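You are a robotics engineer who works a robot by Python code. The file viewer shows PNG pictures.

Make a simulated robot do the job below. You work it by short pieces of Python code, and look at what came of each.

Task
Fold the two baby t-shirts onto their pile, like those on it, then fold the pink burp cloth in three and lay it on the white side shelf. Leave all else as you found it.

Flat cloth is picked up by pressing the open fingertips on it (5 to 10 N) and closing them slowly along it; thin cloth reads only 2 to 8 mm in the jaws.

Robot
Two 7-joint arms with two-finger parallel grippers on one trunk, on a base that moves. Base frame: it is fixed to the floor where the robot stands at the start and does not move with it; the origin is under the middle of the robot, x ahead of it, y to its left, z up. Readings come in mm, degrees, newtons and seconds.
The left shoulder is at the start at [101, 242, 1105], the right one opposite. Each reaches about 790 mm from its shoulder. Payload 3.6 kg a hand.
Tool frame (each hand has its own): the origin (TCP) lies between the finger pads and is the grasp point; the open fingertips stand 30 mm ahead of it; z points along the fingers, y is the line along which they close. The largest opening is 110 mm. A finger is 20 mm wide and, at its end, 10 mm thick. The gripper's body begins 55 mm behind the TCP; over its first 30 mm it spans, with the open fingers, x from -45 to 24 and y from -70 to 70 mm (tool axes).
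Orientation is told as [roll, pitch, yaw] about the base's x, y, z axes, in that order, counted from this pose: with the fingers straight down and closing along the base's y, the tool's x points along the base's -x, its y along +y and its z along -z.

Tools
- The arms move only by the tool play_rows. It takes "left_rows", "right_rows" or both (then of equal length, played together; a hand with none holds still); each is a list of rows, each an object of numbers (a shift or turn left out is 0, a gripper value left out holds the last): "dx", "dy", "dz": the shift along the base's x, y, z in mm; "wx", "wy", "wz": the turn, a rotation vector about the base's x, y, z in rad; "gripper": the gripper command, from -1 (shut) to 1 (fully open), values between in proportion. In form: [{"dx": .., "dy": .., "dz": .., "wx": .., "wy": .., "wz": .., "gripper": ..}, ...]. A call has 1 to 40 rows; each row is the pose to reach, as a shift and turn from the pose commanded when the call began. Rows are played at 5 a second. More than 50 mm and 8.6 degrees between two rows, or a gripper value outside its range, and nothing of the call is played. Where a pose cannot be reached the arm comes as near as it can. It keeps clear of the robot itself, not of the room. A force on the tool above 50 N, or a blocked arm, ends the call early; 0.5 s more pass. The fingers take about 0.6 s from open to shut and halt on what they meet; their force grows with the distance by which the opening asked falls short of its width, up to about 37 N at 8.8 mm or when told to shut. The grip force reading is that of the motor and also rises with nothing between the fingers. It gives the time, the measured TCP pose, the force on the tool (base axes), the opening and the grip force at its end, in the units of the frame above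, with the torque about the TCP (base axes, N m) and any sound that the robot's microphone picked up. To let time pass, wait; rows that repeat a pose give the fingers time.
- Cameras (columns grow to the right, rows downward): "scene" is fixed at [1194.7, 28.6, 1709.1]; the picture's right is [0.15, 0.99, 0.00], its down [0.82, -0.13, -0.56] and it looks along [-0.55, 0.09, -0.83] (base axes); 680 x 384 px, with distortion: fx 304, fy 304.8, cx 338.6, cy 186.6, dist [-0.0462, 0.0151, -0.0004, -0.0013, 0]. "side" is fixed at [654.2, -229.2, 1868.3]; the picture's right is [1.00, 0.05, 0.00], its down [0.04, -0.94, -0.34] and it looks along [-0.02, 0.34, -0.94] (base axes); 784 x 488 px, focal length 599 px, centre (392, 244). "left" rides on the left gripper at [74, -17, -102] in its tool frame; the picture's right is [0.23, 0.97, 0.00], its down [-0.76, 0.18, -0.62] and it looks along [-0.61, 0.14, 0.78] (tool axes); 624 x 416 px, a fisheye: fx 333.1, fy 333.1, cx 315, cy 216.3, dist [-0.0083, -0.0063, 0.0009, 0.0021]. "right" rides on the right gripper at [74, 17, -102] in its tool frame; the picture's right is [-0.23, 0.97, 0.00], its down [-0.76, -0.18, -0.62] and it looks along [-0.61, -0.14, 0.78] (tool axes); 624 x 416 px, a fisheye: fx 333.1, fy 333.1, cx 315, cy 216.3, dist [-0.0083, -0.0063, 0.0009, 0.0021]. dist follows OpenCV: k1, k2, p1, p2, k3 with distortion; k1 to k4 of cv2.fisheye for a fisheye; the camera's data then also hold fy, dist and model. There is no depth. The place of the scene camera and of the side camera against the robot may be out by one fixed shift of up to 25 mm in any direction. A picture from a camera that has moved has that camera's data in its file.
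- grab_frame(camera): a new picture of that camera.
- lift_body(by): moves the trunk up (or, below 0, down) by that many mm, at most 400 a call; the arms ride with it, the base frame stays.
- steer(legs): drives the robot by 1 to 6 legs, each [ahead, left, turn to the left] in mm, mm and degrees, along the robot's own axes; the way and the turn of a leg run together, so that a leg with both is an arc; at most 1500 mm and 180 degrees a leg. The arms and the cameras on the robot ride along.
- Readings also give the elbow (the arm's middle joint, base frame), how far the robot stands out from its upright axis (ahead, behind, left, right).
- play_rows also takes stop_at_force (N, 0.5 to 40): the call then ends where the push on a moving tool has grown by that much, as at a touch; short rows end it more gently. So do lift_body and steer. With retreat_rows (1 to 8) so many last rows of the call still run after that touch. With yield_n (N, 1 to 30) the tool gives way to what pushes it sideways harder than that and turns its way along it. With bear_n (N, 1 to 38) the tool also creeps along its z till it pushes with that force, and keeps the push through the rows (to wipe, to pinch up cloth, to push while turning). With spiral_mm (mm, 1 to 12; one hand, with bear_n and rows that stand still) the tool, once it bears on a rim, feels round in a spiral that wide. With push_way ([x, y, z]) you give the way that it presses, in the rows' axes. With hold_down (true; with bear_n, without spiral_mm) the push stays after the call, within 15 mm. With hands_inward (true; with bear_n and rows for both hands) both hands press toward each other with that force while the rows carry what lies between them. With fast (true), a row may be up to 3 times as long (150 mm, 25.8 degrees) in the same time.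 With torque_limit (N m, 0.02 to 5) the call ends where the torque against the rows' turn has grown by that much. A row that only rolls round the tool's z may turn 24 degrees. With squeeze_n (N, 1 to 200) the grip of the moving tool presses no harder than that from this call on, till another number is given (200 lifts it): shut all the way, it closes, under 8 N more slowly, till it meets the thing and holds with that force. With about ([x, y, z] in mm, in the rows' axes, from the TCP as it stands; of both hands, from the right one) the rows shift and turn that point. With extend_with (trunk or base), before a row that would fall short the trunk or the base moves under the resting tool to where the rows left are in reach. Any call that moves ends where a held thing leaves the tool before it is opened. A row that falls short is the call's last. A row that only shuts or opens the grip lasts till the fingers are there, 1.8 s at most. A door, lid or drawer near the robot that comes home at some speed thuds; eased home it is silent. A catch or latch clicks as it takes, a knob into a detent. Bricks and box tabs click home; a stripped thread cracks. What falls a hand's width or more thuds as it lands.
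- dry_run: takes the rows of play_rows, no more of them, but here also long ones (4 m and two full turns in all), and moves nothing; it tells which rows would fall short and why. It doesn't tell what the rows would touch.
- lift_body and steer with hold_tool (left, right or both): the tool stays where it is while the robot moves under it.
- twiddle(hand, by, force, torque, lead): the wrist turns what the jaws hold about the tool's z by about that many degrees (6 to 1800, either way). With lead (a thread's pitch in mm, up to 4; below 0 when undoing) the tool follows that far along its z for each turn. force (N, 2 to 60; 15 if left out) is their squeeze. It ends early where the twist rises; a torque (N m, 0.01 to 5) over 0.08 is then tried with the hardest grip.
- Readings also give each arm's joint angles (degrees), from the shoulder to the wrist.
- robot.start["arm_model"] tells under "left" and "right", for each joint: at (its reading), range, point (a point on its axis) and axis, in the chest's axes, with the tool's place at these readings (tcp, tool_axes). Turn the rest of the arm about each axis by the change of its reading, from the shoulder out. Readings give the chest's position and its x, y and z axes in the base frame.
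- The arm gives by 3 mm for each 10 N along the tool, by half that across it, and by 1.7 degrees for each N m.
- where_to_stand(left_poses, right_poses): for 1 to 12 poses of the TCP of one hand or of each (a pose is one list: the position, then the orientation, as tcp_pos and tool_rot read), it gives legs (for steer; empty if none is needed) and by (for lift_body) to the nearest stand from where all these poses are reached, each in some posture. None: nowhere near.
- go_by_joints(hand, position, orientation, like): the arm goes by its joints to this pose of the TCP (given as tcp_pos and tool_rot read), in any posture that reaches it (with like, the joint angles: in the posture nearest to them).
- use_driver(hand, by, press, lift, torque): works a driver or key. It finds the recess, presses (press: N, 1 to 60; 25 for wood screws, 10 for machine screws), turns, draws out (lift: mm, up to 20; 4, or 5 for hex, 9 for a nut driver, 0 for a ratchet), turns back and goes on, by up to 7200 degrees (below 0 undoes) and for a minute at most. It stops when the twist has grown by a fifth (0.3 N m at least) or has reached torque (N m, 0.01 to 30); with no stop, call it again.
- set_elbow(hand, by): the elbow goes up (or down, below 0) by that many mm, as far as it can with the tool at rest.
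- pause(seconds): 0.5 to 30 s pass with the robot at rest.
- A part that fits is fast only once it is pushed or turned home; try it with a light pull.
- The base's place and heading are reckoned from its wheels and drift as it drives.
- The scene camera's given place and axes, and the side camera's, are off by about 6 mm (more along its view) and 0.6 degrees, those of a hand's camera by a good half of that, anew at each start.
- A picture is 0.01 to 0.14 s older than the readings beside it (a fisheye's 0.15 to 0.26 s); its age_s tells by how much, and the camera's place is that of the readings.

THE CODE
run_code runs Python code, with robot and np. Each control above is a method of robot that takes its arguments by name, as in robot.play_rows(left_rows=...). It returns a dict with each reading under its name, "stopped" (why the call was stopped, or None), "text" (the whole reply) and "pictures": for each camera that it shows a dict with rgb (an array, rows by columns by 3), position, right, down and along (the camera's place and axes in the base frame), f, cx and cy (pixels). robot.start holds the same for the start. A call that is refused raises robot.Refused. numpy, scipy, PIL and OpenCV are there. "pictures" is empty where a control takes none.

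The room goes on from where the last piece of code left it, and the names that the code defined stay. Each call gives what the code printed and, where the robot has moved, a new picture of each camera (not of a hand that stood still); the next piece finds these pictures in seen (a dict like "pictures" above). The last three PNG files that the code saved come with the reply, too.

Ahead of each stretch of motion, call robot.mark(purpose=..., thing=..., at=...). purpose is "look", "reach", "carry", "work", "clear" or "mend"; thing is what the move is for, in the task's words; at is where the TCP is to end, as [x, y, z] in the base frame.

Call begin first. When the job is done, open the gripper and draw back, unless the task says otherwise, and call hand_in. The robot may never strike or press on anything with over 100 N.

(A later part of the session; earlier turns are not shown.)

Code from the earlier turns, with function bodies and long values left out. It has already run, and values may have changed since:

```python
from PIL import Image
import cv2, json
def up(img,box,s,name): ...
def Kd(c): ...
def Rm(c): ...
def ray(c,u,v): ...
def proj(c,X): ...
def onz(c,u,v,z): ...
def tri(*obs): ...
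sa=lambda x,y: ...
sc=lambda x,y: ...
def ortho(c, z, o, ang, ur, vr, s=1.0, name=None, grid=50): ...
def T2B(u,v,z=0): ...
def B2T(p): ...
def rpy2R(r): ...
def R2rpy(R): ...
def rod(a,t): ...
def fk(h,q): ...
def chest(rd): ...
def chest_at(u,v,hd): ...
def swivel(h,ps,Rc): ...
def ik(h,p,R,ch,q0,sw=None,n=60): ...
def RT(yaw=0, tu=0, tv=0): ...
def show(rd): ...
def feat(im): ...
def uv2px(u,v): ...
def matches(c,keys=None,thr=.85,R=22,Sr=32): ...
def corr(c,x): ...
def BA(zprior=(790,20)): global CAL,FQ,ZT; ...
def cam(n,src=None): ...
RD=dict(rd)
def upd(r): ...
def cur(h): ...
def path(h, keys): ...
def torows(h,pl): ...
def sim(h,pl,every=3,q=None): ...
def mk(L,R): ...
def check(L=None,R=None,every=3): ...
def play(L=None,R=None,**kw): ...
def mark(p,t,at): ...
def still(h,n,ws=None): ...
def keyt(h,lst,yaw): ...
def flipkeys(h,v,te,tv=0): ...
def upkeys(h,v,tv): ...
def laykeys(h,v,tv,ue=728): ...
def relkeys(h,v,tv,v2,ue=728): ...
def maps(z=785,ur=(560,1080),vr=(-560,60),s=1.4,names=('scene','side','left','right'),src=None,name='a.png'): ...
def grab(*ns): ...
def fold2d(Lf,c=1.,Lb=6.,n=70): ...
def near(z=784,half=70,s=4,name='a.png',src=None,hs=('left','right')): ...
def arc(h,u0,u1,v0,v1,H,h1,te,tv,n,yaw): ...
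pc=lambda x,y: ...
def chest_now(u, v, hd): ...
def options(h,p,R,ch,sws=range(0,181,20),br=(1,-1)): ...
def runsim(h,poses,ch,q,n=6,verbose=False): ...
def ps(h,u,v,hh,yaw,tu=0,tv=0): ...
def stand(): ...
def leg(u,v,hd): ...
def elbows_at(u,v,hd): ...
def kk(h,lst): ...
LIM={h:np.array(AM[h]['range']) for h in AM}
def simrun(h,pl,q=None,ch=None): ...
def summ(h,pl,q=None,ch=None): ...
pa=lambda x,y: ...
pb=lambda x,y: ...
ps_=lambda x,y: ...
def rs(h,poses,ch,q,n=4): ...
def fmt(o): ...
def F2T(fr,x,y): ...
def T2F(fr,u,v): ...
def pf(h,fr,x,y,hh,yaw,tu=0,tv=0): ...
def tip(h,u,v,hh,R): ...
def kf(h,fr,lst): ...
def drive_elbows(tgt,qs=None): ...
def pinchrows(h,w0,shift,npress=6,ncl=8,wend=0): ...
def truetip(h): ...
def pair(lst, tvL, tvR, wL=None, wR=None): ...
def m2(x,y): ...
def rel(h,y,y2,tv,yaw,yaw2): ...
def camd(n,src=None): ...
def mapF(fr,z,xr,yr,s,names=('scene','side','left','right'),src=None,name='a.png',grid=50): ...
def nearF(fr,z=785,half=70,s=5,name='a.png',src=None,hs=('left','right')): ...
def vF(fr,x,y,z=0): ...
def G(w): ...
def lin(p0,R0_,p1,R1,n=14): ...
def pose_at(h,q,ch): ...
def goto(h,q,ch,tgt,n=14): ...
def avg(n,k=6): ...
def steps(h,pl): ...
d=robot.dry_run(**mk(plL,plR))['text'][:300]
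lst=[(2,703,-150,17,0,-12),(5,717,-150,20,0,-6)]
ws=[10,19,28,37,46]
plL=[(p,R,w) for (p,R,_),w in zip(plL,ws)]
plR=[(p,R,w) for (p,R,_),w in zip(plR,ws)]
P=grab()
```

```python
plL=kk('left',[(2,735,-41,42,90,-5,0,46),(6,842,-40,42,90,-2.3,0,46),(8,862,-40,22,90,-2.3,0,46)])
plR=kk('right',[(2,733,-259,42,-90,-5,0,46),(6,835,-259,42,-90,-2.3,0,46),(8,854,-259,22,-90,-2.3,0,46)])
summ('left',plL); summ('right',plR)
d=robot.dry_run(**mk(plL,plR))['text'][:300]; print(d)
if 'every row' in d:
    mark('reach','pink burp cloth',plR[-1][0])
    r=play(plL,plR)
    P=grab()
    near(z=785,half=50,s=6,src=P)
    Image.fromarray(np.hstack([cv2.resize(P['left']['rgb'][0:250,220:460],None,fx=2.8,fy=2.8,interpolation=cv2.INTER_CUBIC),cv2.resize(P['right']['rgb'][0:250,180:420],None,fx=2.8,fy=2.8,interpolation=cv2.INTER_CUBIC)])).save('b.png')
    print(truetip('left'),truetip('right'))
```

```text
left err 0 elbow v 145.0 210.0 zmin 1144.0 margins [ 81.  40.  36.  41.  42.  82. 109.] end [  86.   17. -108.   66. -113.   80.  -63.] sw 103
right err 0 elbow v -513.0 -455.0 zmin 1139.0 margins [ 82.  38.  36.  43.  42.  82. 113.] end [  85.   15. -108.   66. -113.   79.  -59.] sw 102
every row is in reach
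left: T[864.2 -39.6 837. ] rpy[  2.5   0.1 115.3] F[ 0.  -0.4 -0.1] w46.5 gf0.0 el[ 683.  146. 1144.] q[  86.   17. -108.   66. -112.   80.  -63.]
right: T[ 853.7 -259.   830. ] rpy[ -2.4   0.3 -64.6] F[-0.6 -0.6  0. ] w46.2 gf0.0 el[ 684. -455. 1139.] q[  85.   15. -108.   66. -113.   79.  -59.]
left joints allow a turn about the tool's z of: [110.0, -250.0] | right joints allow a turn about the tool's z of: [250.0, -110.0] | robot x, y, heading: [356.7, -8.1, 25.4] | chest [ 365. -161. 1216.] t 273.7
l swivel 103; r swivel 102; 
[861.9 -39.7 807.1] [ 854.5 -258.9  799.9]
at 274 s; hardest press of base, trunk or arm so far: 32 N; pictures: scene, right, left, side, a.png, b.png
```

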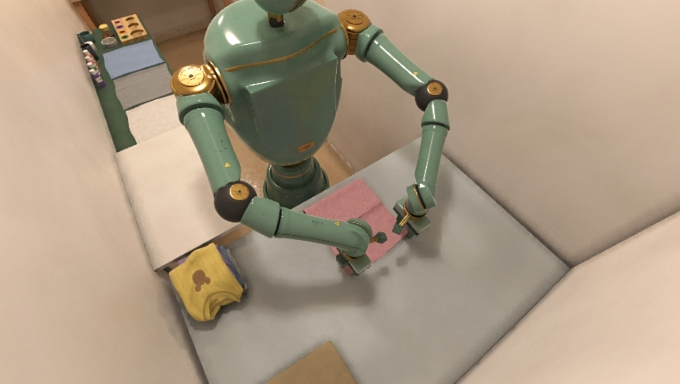

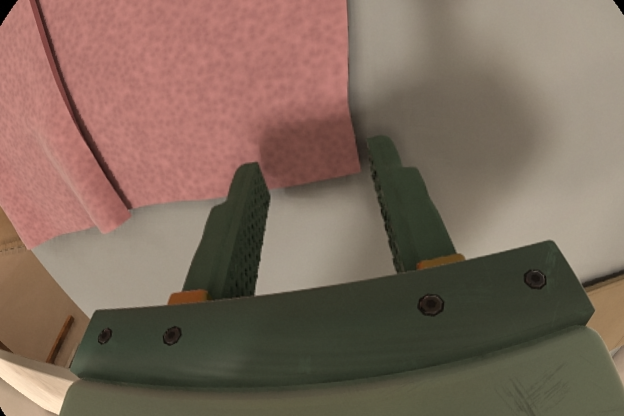

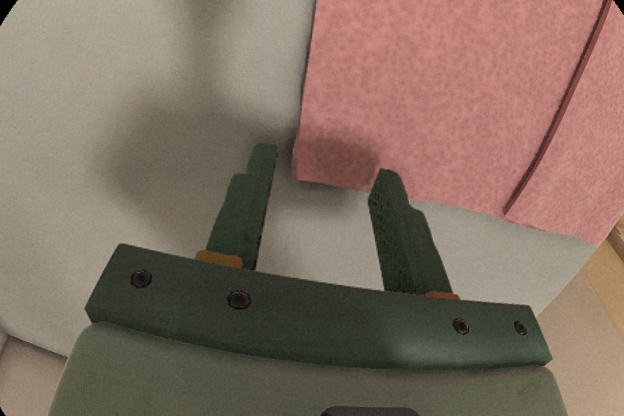

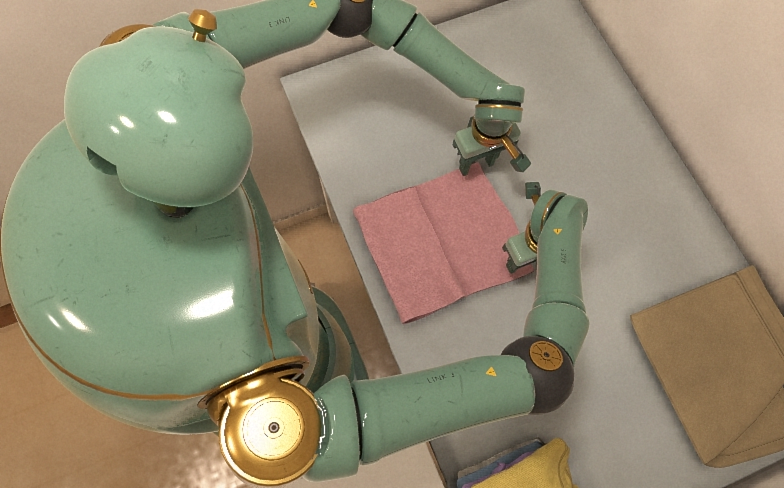

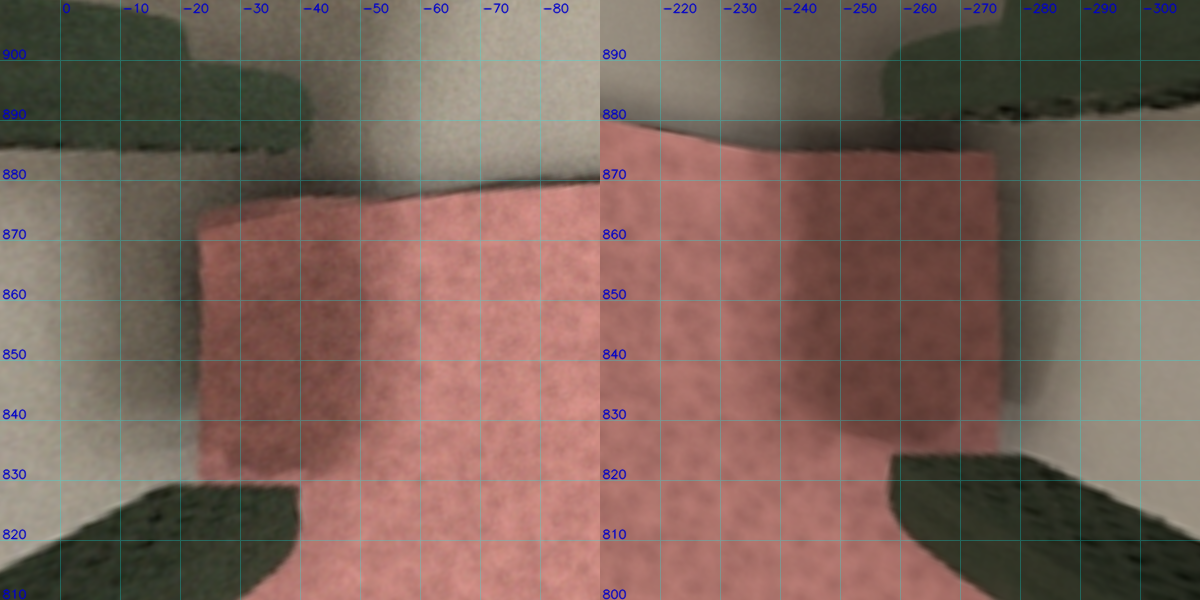

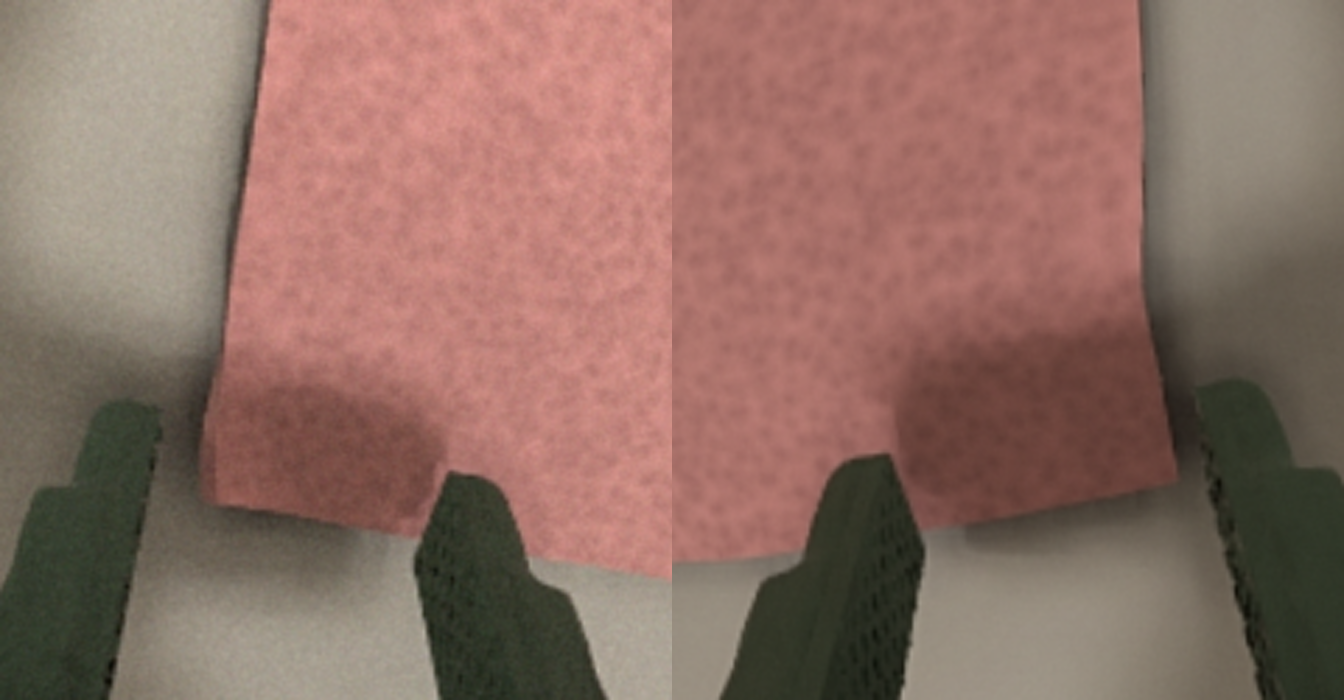

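```python
plL=kk('left',[(2,859,-39,5,90,-2.3,0,46)]); plR=kk('right',[(2,857,-260,5,-90,-2.3,0,46)])
mark('reach','pink burp cloth',plR[-1][0])
r=play(plL,plR)
sh=(-12,0,0)
r=play(pinchrows('left',46,sh,npress=4,ncl=8),pinchrows('right',46,sh,npress=4,ncl=8),bear_n=7)
print(truetip('left'),truetip('right'))
P=grab()
Image.fromarray(np.hstack([cv2.resize(P['left']['rgb'][0:250,220:460],None,fx=2.8,fy=2.8,interpolation=cv2.INTER_CUBIC),cv2.resize(P['right']['rgb'][0:250,180:420],None,fx=2.8,fy=2.8,interpolation=cv2.INTER_CUBIC)])).save('b.png')
```

```text
left: T[861.9 -39.  820.2] rpy[  2.4   0.1 115.4] F[ 0.1 -0.2 -0.3] w46.5 gf0.0 el[ 680.  143. 1134.] q[  84.   16. -108.   64. -113.   78.  -63.]
right: T[ 856.7 -260.3  814. ] rpy[ -2.   -0.1 -64.6] F[-0.  -0.1 -0.4] w46.2 gf0.0 el[ 682. -449. 1129.] q[  83.   14. -108.   64. -113.   78.  -60.]
left joints allow a turn about the tool's z of: [110.0, -250.0] | right joints allow a turn about the tool's z of: [250.0, -110.0] | robot x, y, heading: [356.7, -8.1, 25.4] | chest [ 365. -161. 1216.] t 274.4
l swivel 102; r swivel 102; 
left: T[849.7 -38.8 817.2] rpy[  2.    0.1 115.6] F[ 0.2 -0.4  7.5] w4.8 gf36.9 el[ 679.  152. 1133.] q[  84.   18. -108.   68. -114.   77.  -59.]
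right: T[ 845.2 -259.2  809.2] rpy[ -2.   -0.1 -64.5] F[2. 0. 7.] w5.8 gf4.6 el[ 681. -455. 1128.] q[  83.   15. -109.   66. -114.   77.  -57.]
left joints allow a turn about the tool's z of: [110.0, -250.0] | right joints allow a turn about the tool's z of: [250.0, -110.0] | robot x, y, heading: [356.7, -8.1, 25.4] | chest [ 364. -161. 1216.] t 277.6
l swivel 102; r swivel 102; 
[847.6 -38.9 787.3] [ 846.2 -259.3  779.1]
at 278 s; hardest press of base, trunk or arm so far: 32 N; pictures: scene, right, left, side, b.png
```

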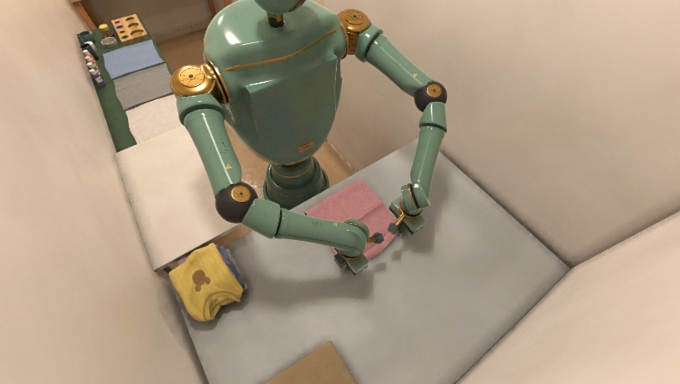

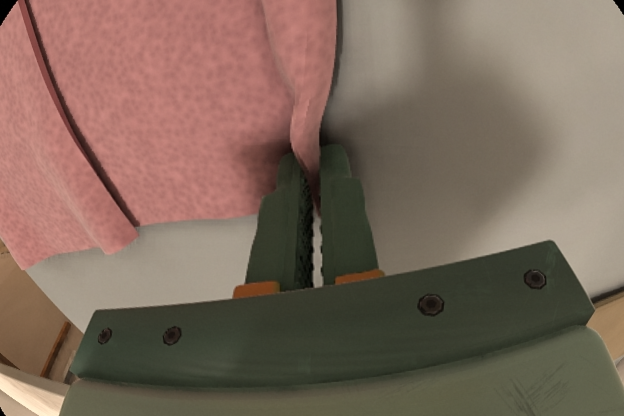

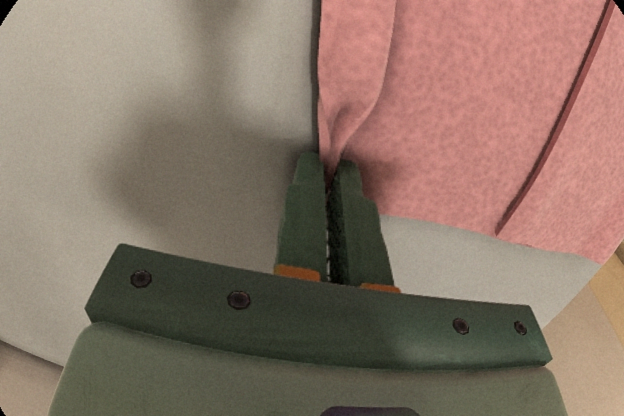

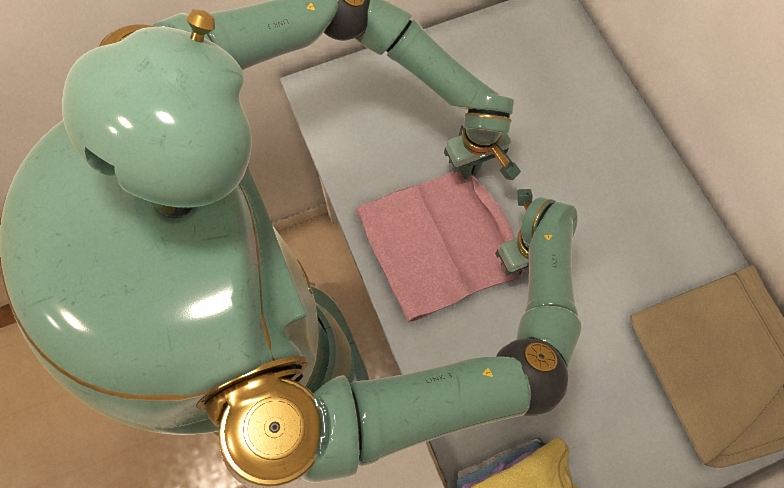

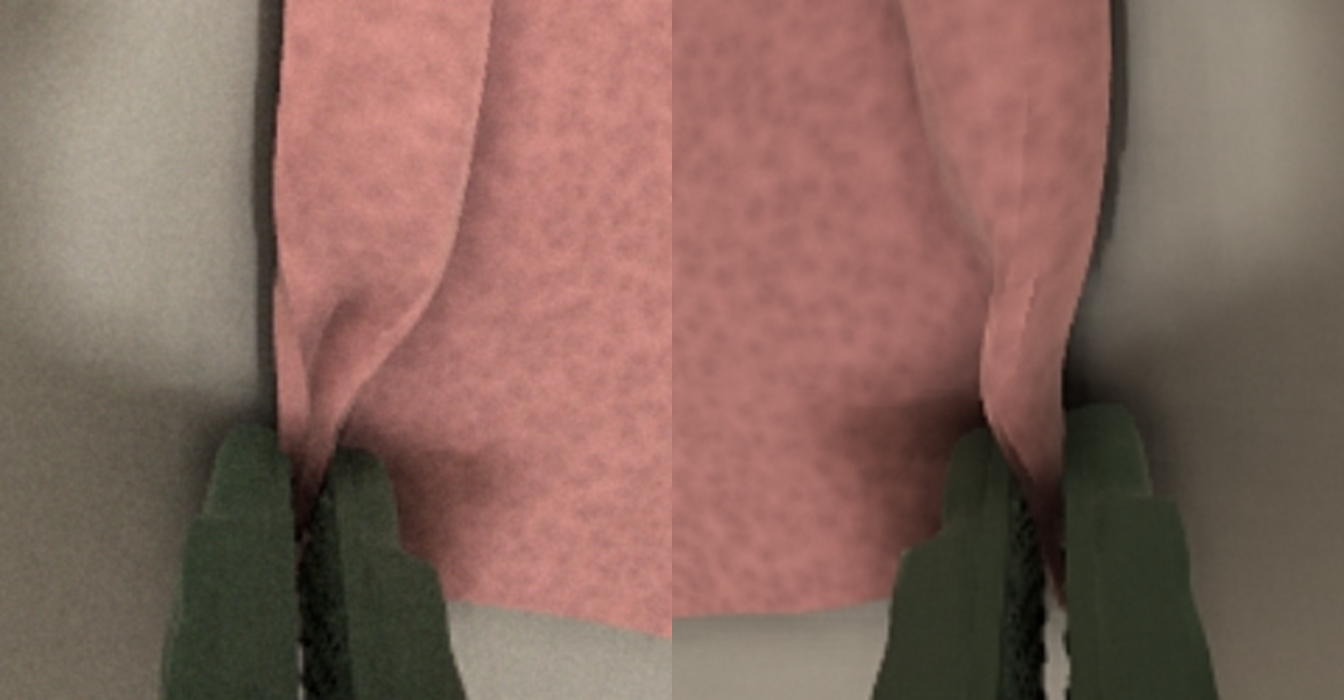

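```python
maps(z=790,ur=(570,900),vr=(-320,20),s=1.7,src=P)
tl,tr=truetip('left'),truetip('right'); SEP=float(np.linalg.norm((tl-tr)[:2])); m=(tl+tr)/2; print(SEP,m.round())
lst=[(2,840,-149,22,0,-1),(5,795,-149,58,0,3),(8,735,-149,68,0,6),(11,682,-149,48,0,8),(14,656,-149,20,0,8)]
plL,plR=pair(lst,[0]*5,[0]*5)
summ('left',plL); summ('right',plR); print(steps('left',plL))
```

```text
220.38527832209058 [ 847. -149.  783.]
left err 0 elbow v 157.0 228.0 zmin 1140.0 margins [ 77.  42.  28.  19.  12.  81. 114.] end [  85.   32. -119.  125. -152.   83.   -9.] sw 101
right err 0 elbow v -525.0 -460.0 zmin 1134.0 margins [ 78.  39.  28.  22.  12.  81. 116.] end [  85.   26. -119.  122. -152.   83.   -6.] sw 100
22.0
at 278 s; hardest press of base, trunk or arm so far: 32 N; pictures: a.png
```

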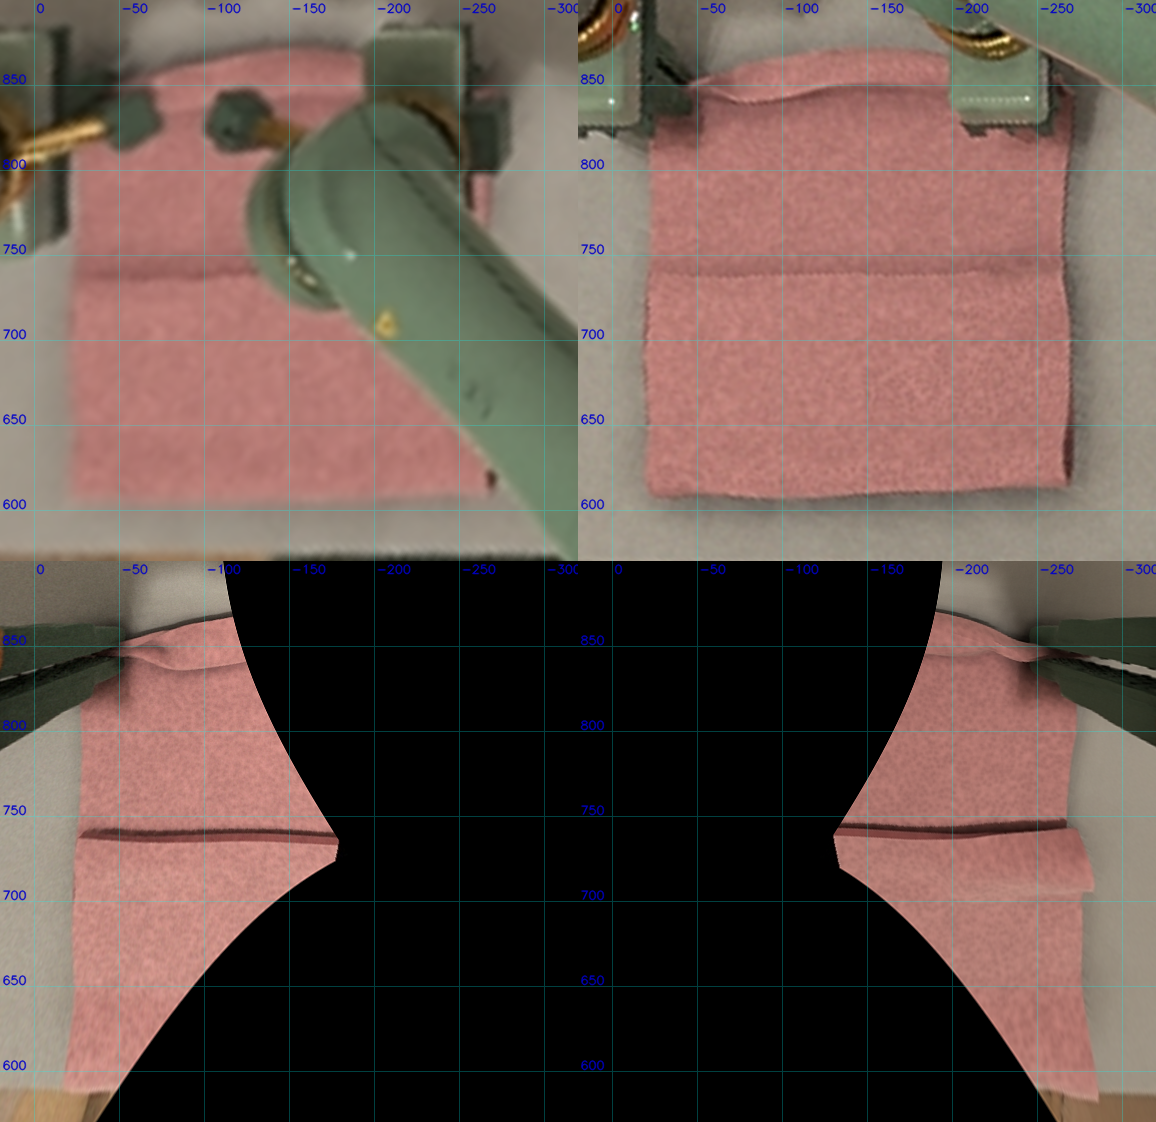

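```python
lst=[(2,841,-149,22,0,-1),(5,797,-149,58,0,3),(8,738,-149,68,0,6),(11,686,-149,50,0,8),(14,659,-149,21,0,8)]
plL,plR=pair(lst,[0]*5,[0]*5)
d=robot.dry_run(**mk(plL,plR))['text'][:300]; print(d)
if 'every row' in d:
    mark('work','pink burp cloth',plR[-1][0])
    r=play(plL,plR)
    P=grab()
    maps(z=795,ur=(560,820),vr=(-320,20),s=1.9,src=P)
    Image.fromarray(np.hstack([cv2.resize(P['left']['rgb'][0:250,170:500],None,fx=2.2,fy=2.2,interpolation=cv2.INTER_CUBIC),cv2.resize(P['right']['rgb'][0:250,150:480],None,fx=2.2,fy=2.2,interpolation=cv2.INTER_CUBIC)])).save('b.png')
```

```text
every row is in reach
left: T[654.9 -38.9 833.5] rpy[ -7.7  -0.1 115.4] F[0.4 0.1 0.3] w4.6 gf36.3 el[ 654.  223. 1141.] q[  85.   32. -118.  124. -152.   83.  -10.]
right: T[ 651.9 -259.7  826.7] rpy[  7.8   0.  -64.9] F[-0.1 -0.3  0. ] w5.8 gf4.3 el[ 664. -520. 1136.] q[  84.   27. -119.  122. -152.   83.   -7.]
left joints allow a turn about the tool's z of: [190.0, -200.0] | right joints allow a turn about the tool's z of: [190.0, -200.0] | robot x, y, heading: [356.7, -8.1, 25.4] | chest [ 364. -161. 1216.] t 281.0
l swivel 100; r swivel 100;
at 281 s; hardest press of base, trunk or arm so far: 32 N; pictures: scene, right, left, side, a.png, b.png
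```

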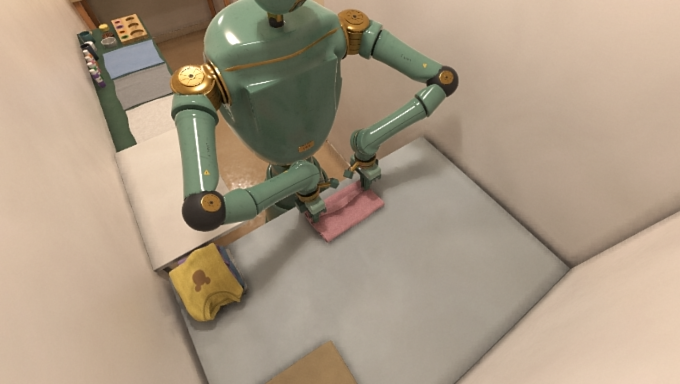

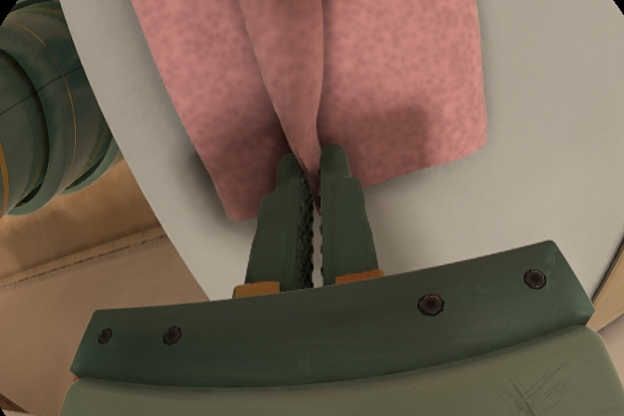

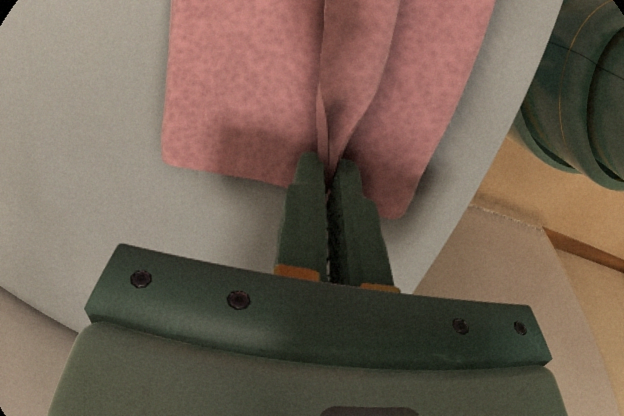

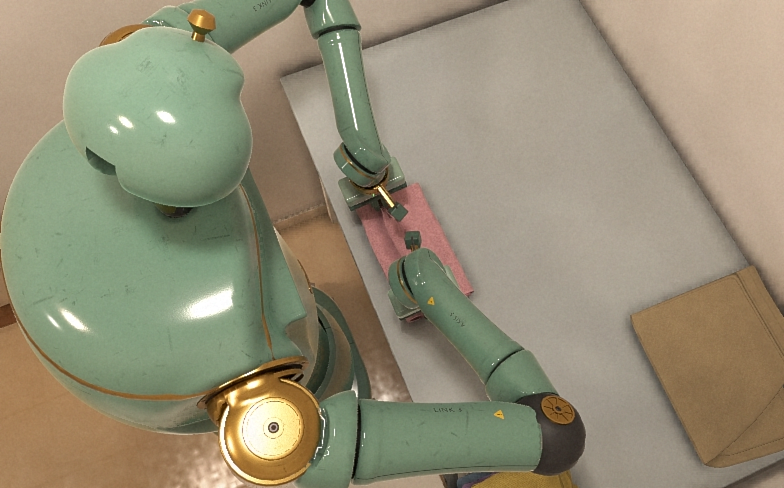

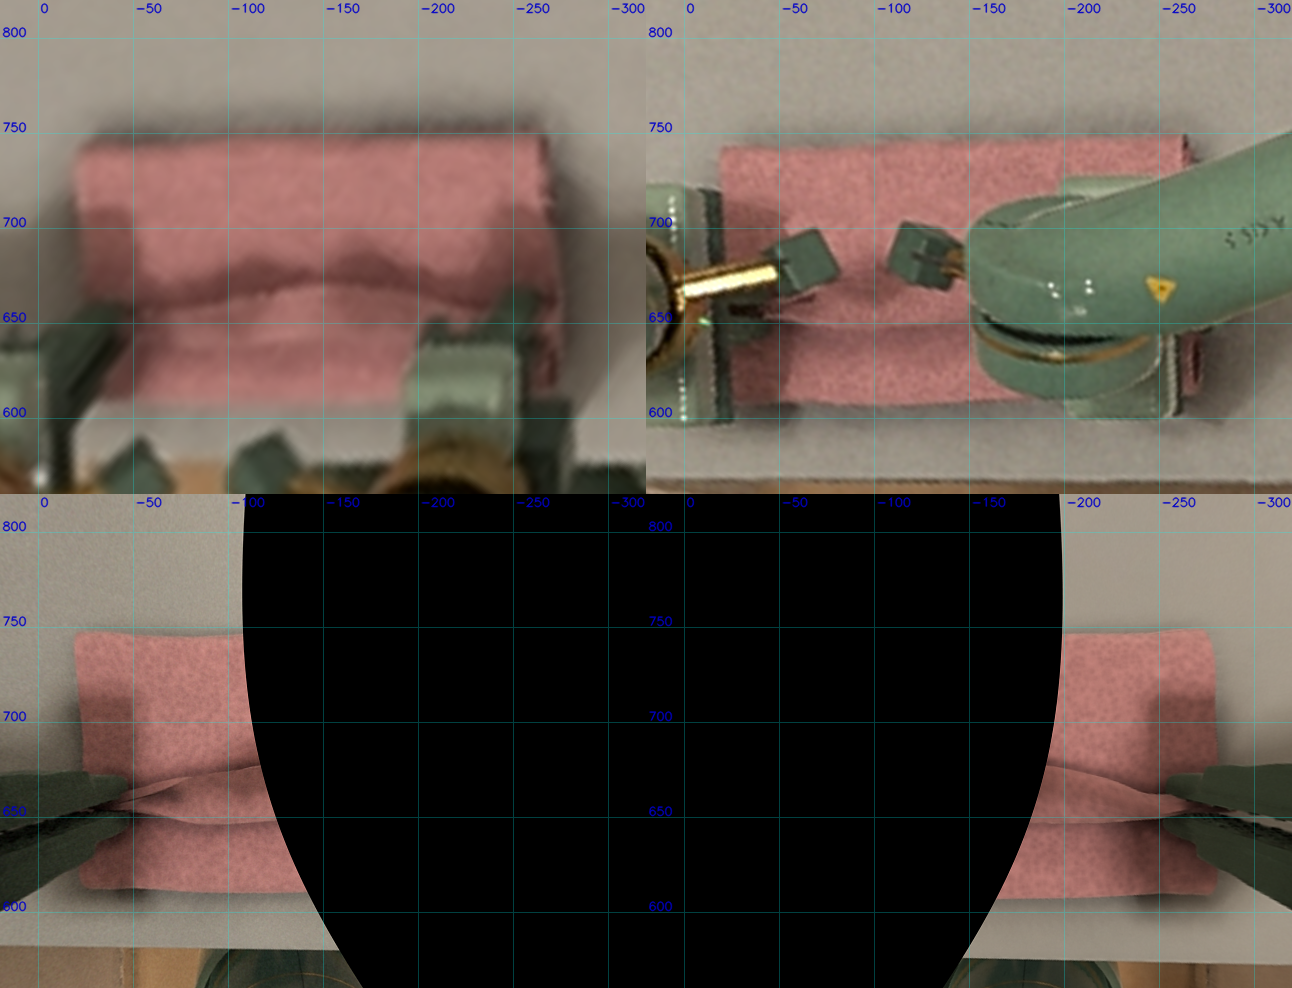

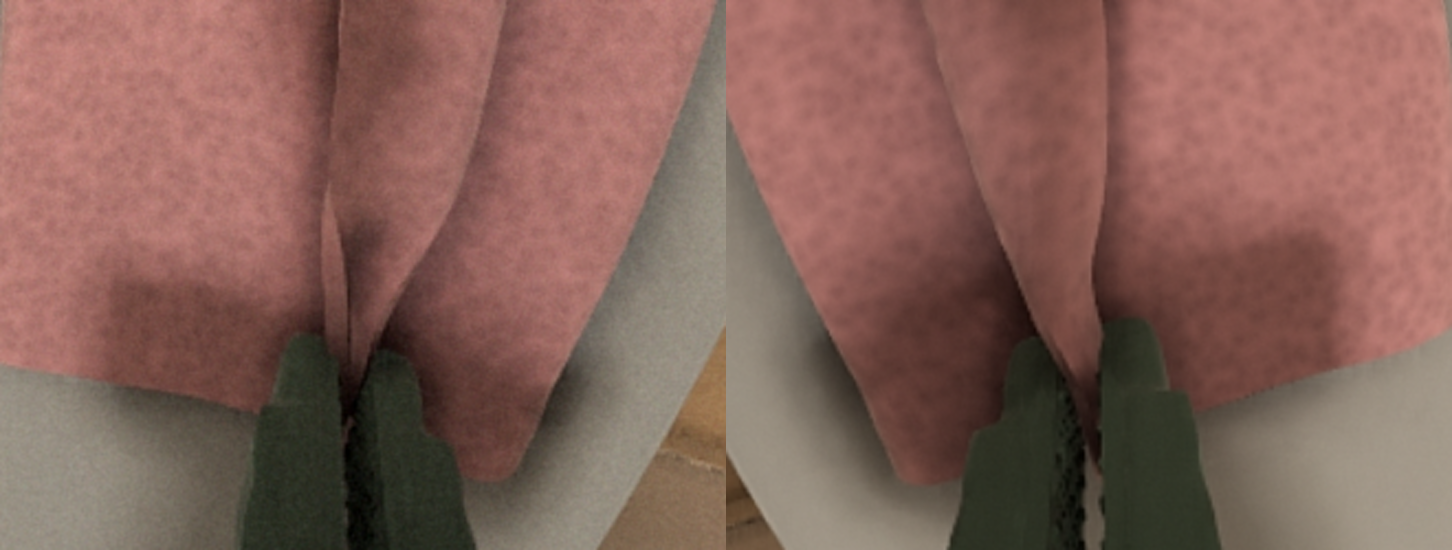

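```python
ch=chest(RD)
for u,tu in [(632,8),(632,10),(632,12),(640,10),(645,10),(728,-10)]:
    print(u,tu,[fmt(rs(h,[ps(h,u,v,6,yw,tu)],ch,RD[h+'_joint angles'],6)) for h,v,yw in (('left',-39,90),('right',-259,-90))])
print(LIM['left'].T)
```

```text
632 8 ['err 0 el 221..223 mg 6(J5)', 'err 0 el -519..-515 mg 7(J5)']
632 10 ['err 0 el 219..223 mg 3(J5)', 'err 0 el -519..-512 mg 4(J5)']
632 12 ['err 0 el 217..223 mg -1(J5)', 'err 0 el -519..-510 mg 0(J5)']
640 10 ['err 0 el 220..223 mg 4(J5)', 'err 0 el -519..-514 mg 5(J5)']
645 10 ['err 0 el 220..223 mg 5(J5)', 'err 0 el -519..-514 mg 6(J5)']
728 -10 ['err 0 el 197..223 mg 19(J5)', 'err 0 el -521..-498 mg 19(J5)']
[[ -66.  -23. -147.    2. -164. -164. -172.]
 [ 170.  147.  147.  144.  164.  164.  172.]]
at 281 s; hardest press of base, trunk or arm so far: 32 N; pictures: none, as the robot has not moved
```

```python
lst=[(2,652,-149,23,0,7),(5,638,-149,26,0,4)]
plL,plR=pair(lst,[0]*2,[0]*2)
ws=[11,20,30,40,50]
plL=[(p,R,w) for (p,R,_),w in zip(plL,ws)]; plR=[(p,R,w) for (p,R,_),w in zip(plR,ws)]
summ('left',plL); summ('right',plR)
mark('clear','pink burp cloth',plR[-1][0])
r=play(plL,plR)
P=grab()
maps(z=797,ur=(560,820),vr=(-320,20),s=1.9,src=P)
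Image.fromarray(np.hstack([cv2.resize(P['left']['rgb'][0:250,170:500],None,fx=2.2,fy=2.2,interpolation=cv2.INTER_CUBIC),cv2.resize(P['right']['rgb'][0:250,150:480],None,fx=2.2,fy=2.2,interpolation=cv2.INTER_CUBIC)])).save('b.png')
```

```text
left err 0 elbow v 224.0 226.0 zmin 1143.0 margins [ 85.  55.  29.  18.  13.  80. 161.] end [  85.   32. -118.  126. -148.   84.  -11.] sw 99
right err 0 elbow v -522.0 -520.0 zmin 1137.0 margins [ 85.  50.  28.  20.  13.  80. 164.] end [  85.   27. -118.  124. -148.   84.   -8.] sw 99
left: T[637.1 -38.7 841. ] rpy[ -4.3  -0.1 115.4] F[ 0.2 -0.1 -0.1] w49.7 gf0.0 el[ 653.  226. 1143.] q[  85.   32. -118.  126. -149.   84.  -11.]
right: T[ 633.7 -259.5  834.2] rpy[  4.1   0.1 -64.5] F[ 0.3 -0.1 -0.2] w49.9 gf0.1 el[ 663. -522. 1138.] q[  85.   27. -118.  124. -148.   84.   -8.]
left joints allow a turn about the tool's z of: [190.0, -200.0] | right joints allow a turn about the tool's z of: [200.0, -200.0] | robot x, y, heading: [356.7, -8.1, 25.4] | chest [ 365. -161. 1216.] t 282.5
l swivel 99; r swivel 99;
at 283 s; hardest press of base, trunk or arm so far: 32 N; pictures: scene, right, left, side, a.png, b.png
```

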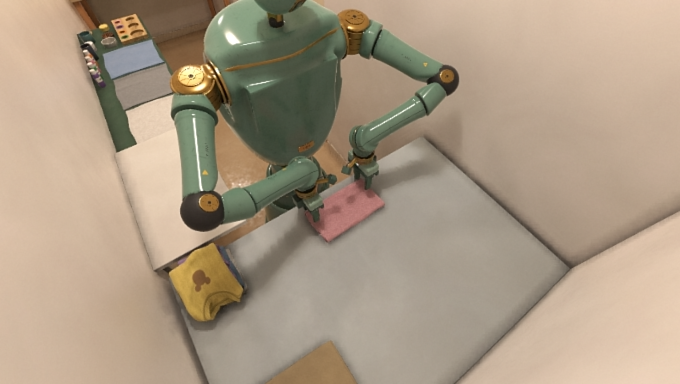

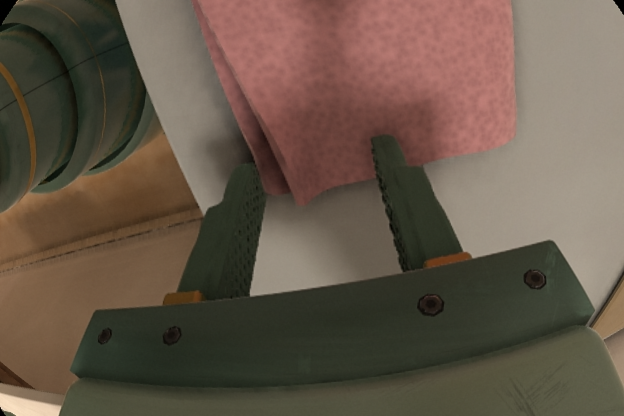

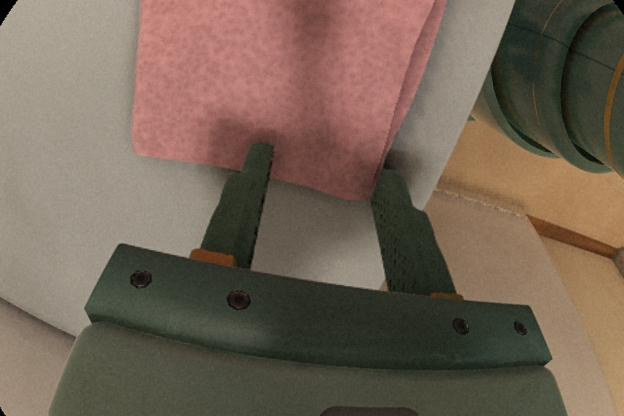

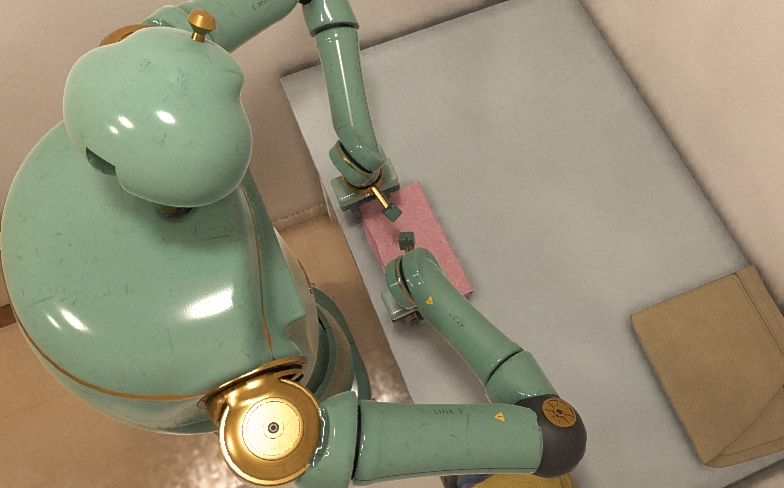

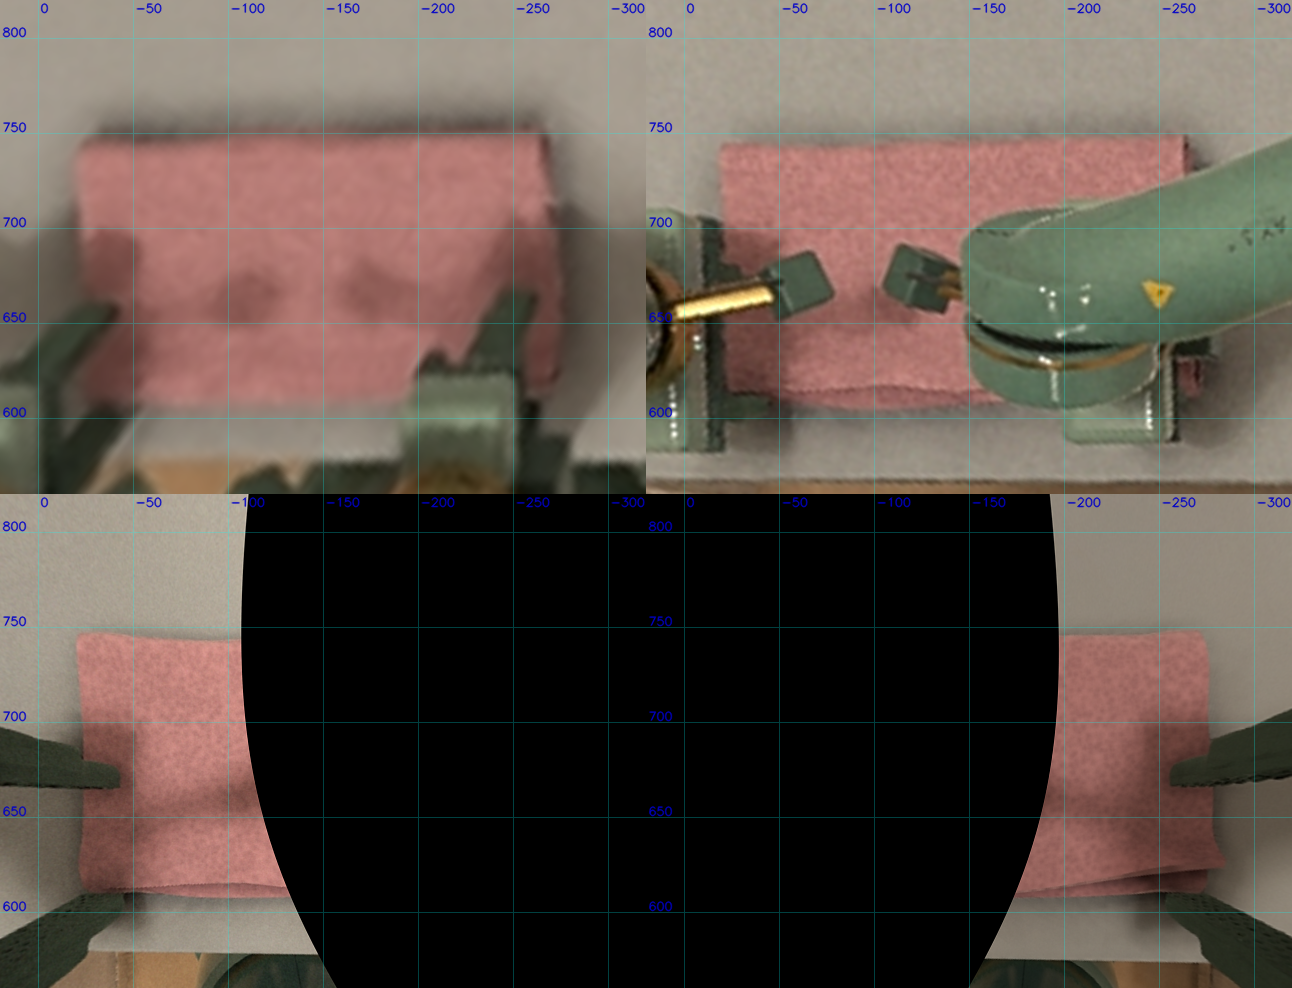

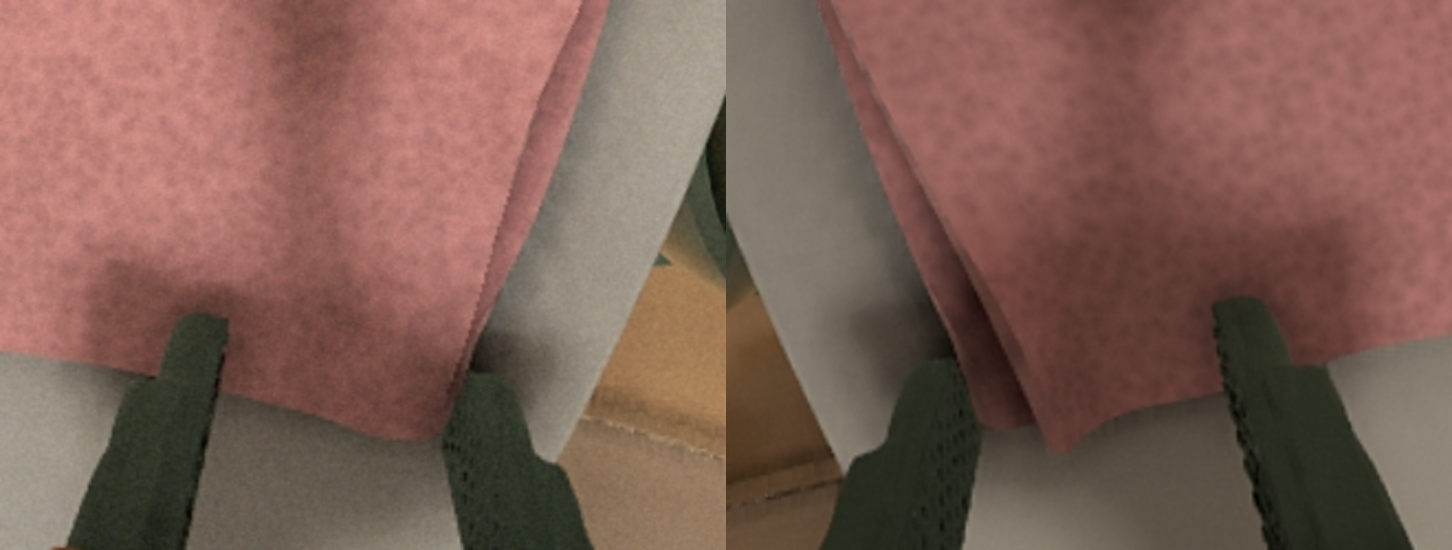

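```python
plL=kk('left',[(1,632,-40,22,90,7,0,52),(3,630,-40,9,90,9.5,0,52)]); plR=kk('right',[(1,632,-258,22,-90,7,0,52),(3,630,-258,9,-90,9.5,0,52)])
summ('left',plL); summ('right',plR)
d=robot.dry_run(**mk(plL,plR))['text'][:300]; print(d)
if 'every row' in d:
    mark('reach','pink burp cloth',plR[-1][0])
    r=play(plL,plR)
    P=grab()
    Image.fromarray(np.hstack([cv2.resize(P['left']['rgb'][0:250,170:500],None,fx=2.2,fy=2.2,interpolation=cv2.INTER_CUBIC),cv2.resize(P['right']['rgb'][0:250,150:480],None,fx=2.2,fy=2.2,interpolation=cv2.INTER_CUBIC)])).save('b.png')
```

```text
left err 0 elbow v 218.0 222.0 zmin 1129.0 margins [ 86.  54.  25.  16.   4.  78. 165.] end [  83.   31. -122.  128. -160.   86.   -4.] sw 99
right err 0 elbow v -517.0 -512.0 zmin 1124.0 margins [ 86.  48.  25.  18.   4.  78. 168.] end [  82.   25. -122.  125. -160.   86.   -1.] sw 99
every row is in reach
left: T[625.8 -40.2 824.6] rpy[ -9.3   0.  115.2] F[0.2 0.1 0.2] w52.7 gf0.0 el[ 653.  218. 1129.] q[  83.   31. -121.  128. -160.   86.   -4.]
right: T[ 623.  -257.6  816.4] rpy[  9.4   0.  -64.4] F[-0.8 -0.2 -0.1] w52.9 gf0.1 el[ 664. -512. 1124.] q[  82.   25. -122.  125. -160.   86.   -1.]
left joints allow a turn about the tool's z of: [200.0, -180.0] | right joints allow a turn about the tool's z of: [180.0, -200.0] | robot x, y, heading: [356.7, -8.1, 25.4] | chest [ 365. -161. 1216.] t 283.6
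l swivel 99; r swivel 98;
at 284 s; hardest press of base, trunk or arm so far: 32 N; pictures: scene, right, left, side, b.png
```

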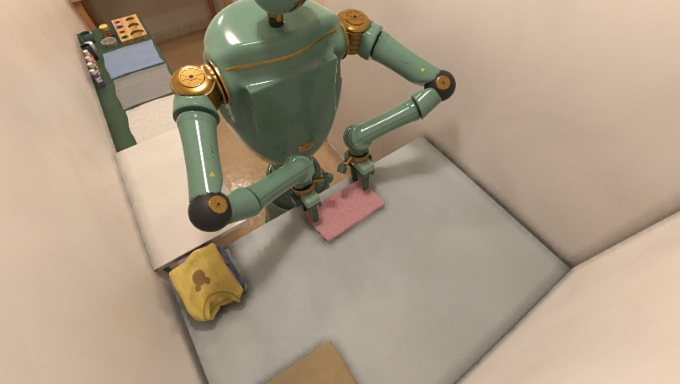

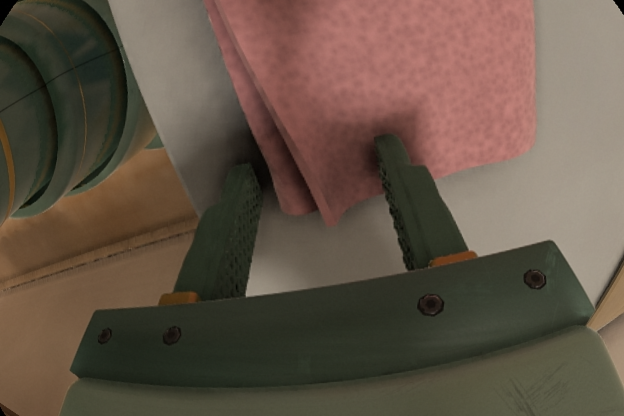

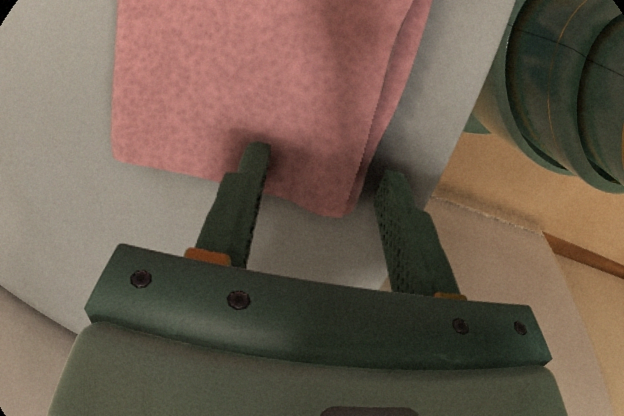

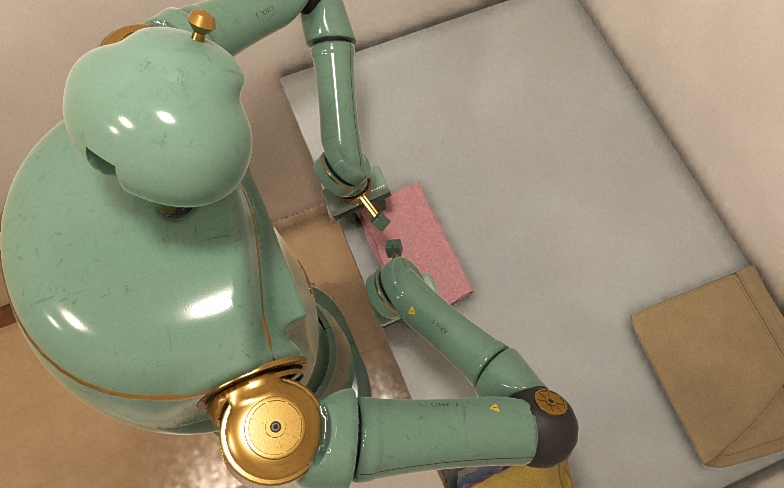

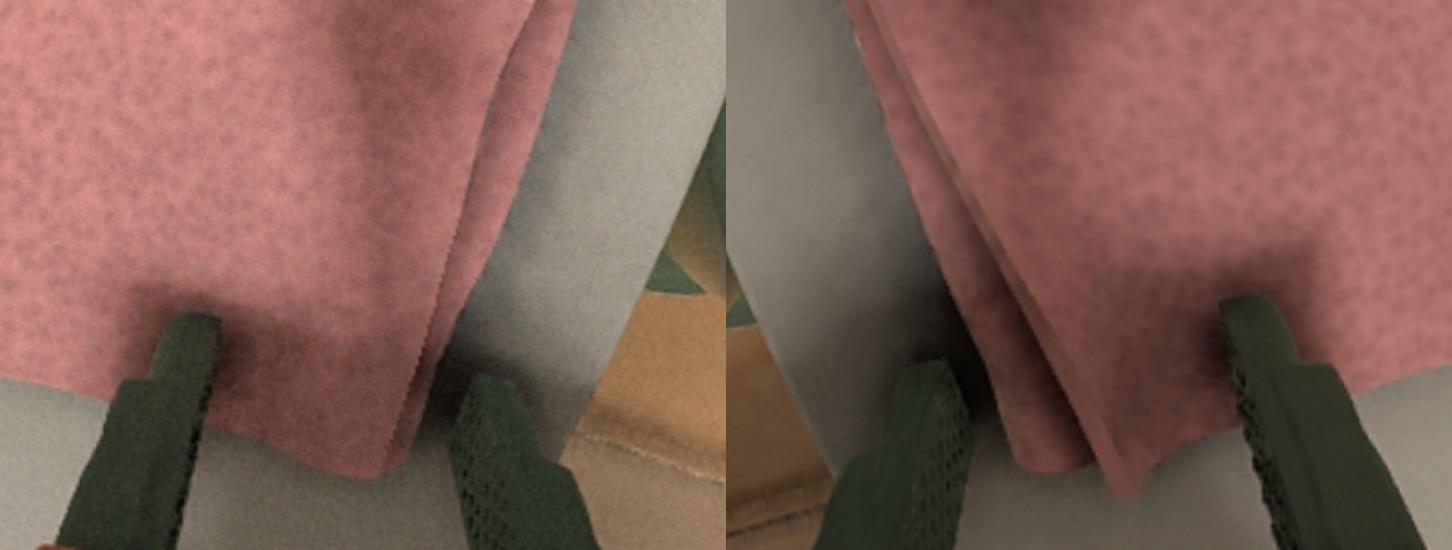

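```python
sh=(16,0,0)
mark('reach','pink burp cloth',cur('right')[0]+np.array(sh))
r=play(pinchrows('left',52,sh,npress=4,ncl=8),pinchrows('right',52,sh,npress=4,ncl=8),bear_n=5)
print(truetip('left'),truetip('right'))
P=grab()
Image.fromarray(np.hstack([cv2.resize(P['left']['rgb'][0:250,170:500],None,fx=2.2,fy=2.2,interpolation=cv2.INTER_CUBIC),cv2.resize(P['right']['rgb'][0:250,150:480],None,fx=2.2,fy=2.2,interpolation=cv2.INTER_CUBIC)])).save('b.png')
maps(z=842,ur=(-100,620),vr=(-780,-380),s=1.2,names=('scene',),src=P)
```

```text
left: T[641.9 -40.1 821.1] rpy[ -9.4   0.5 115.2] F[-1.2 -1.6  4. ] w9.2 gf37.0 el[ 651.  221. 1130.] q[  83.   31. -120.  125. -158.   84.   -7.]
right: T[ 637.8 -256.4  817.2] rpy[  9.5   0.4 -64.3] F[-3.   1.6  9.3] w8.1 gf36.3 el[ 664. -514. 1127.] q[  83.   26. -121.  123. -157.   84.   -3.]
left joints allow a turn about the tool's z of: [200.0, -190.0] | right joints allow a turn about the tool's z of: [180.0, -200.0] | robot x, y, heading: [356.6, -8.1, 25.4] | chest [ 364. -161. 1216.] t 286.4
l swivel 99; r swivel 99; 
[645.9 -40.4 791.3] [ 644.7 -256.1  787.9]
at 287 s; hardest press of base, trunk or arm so far: 32 N; pictures: scene, right, left, side, b.png, a.png
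```

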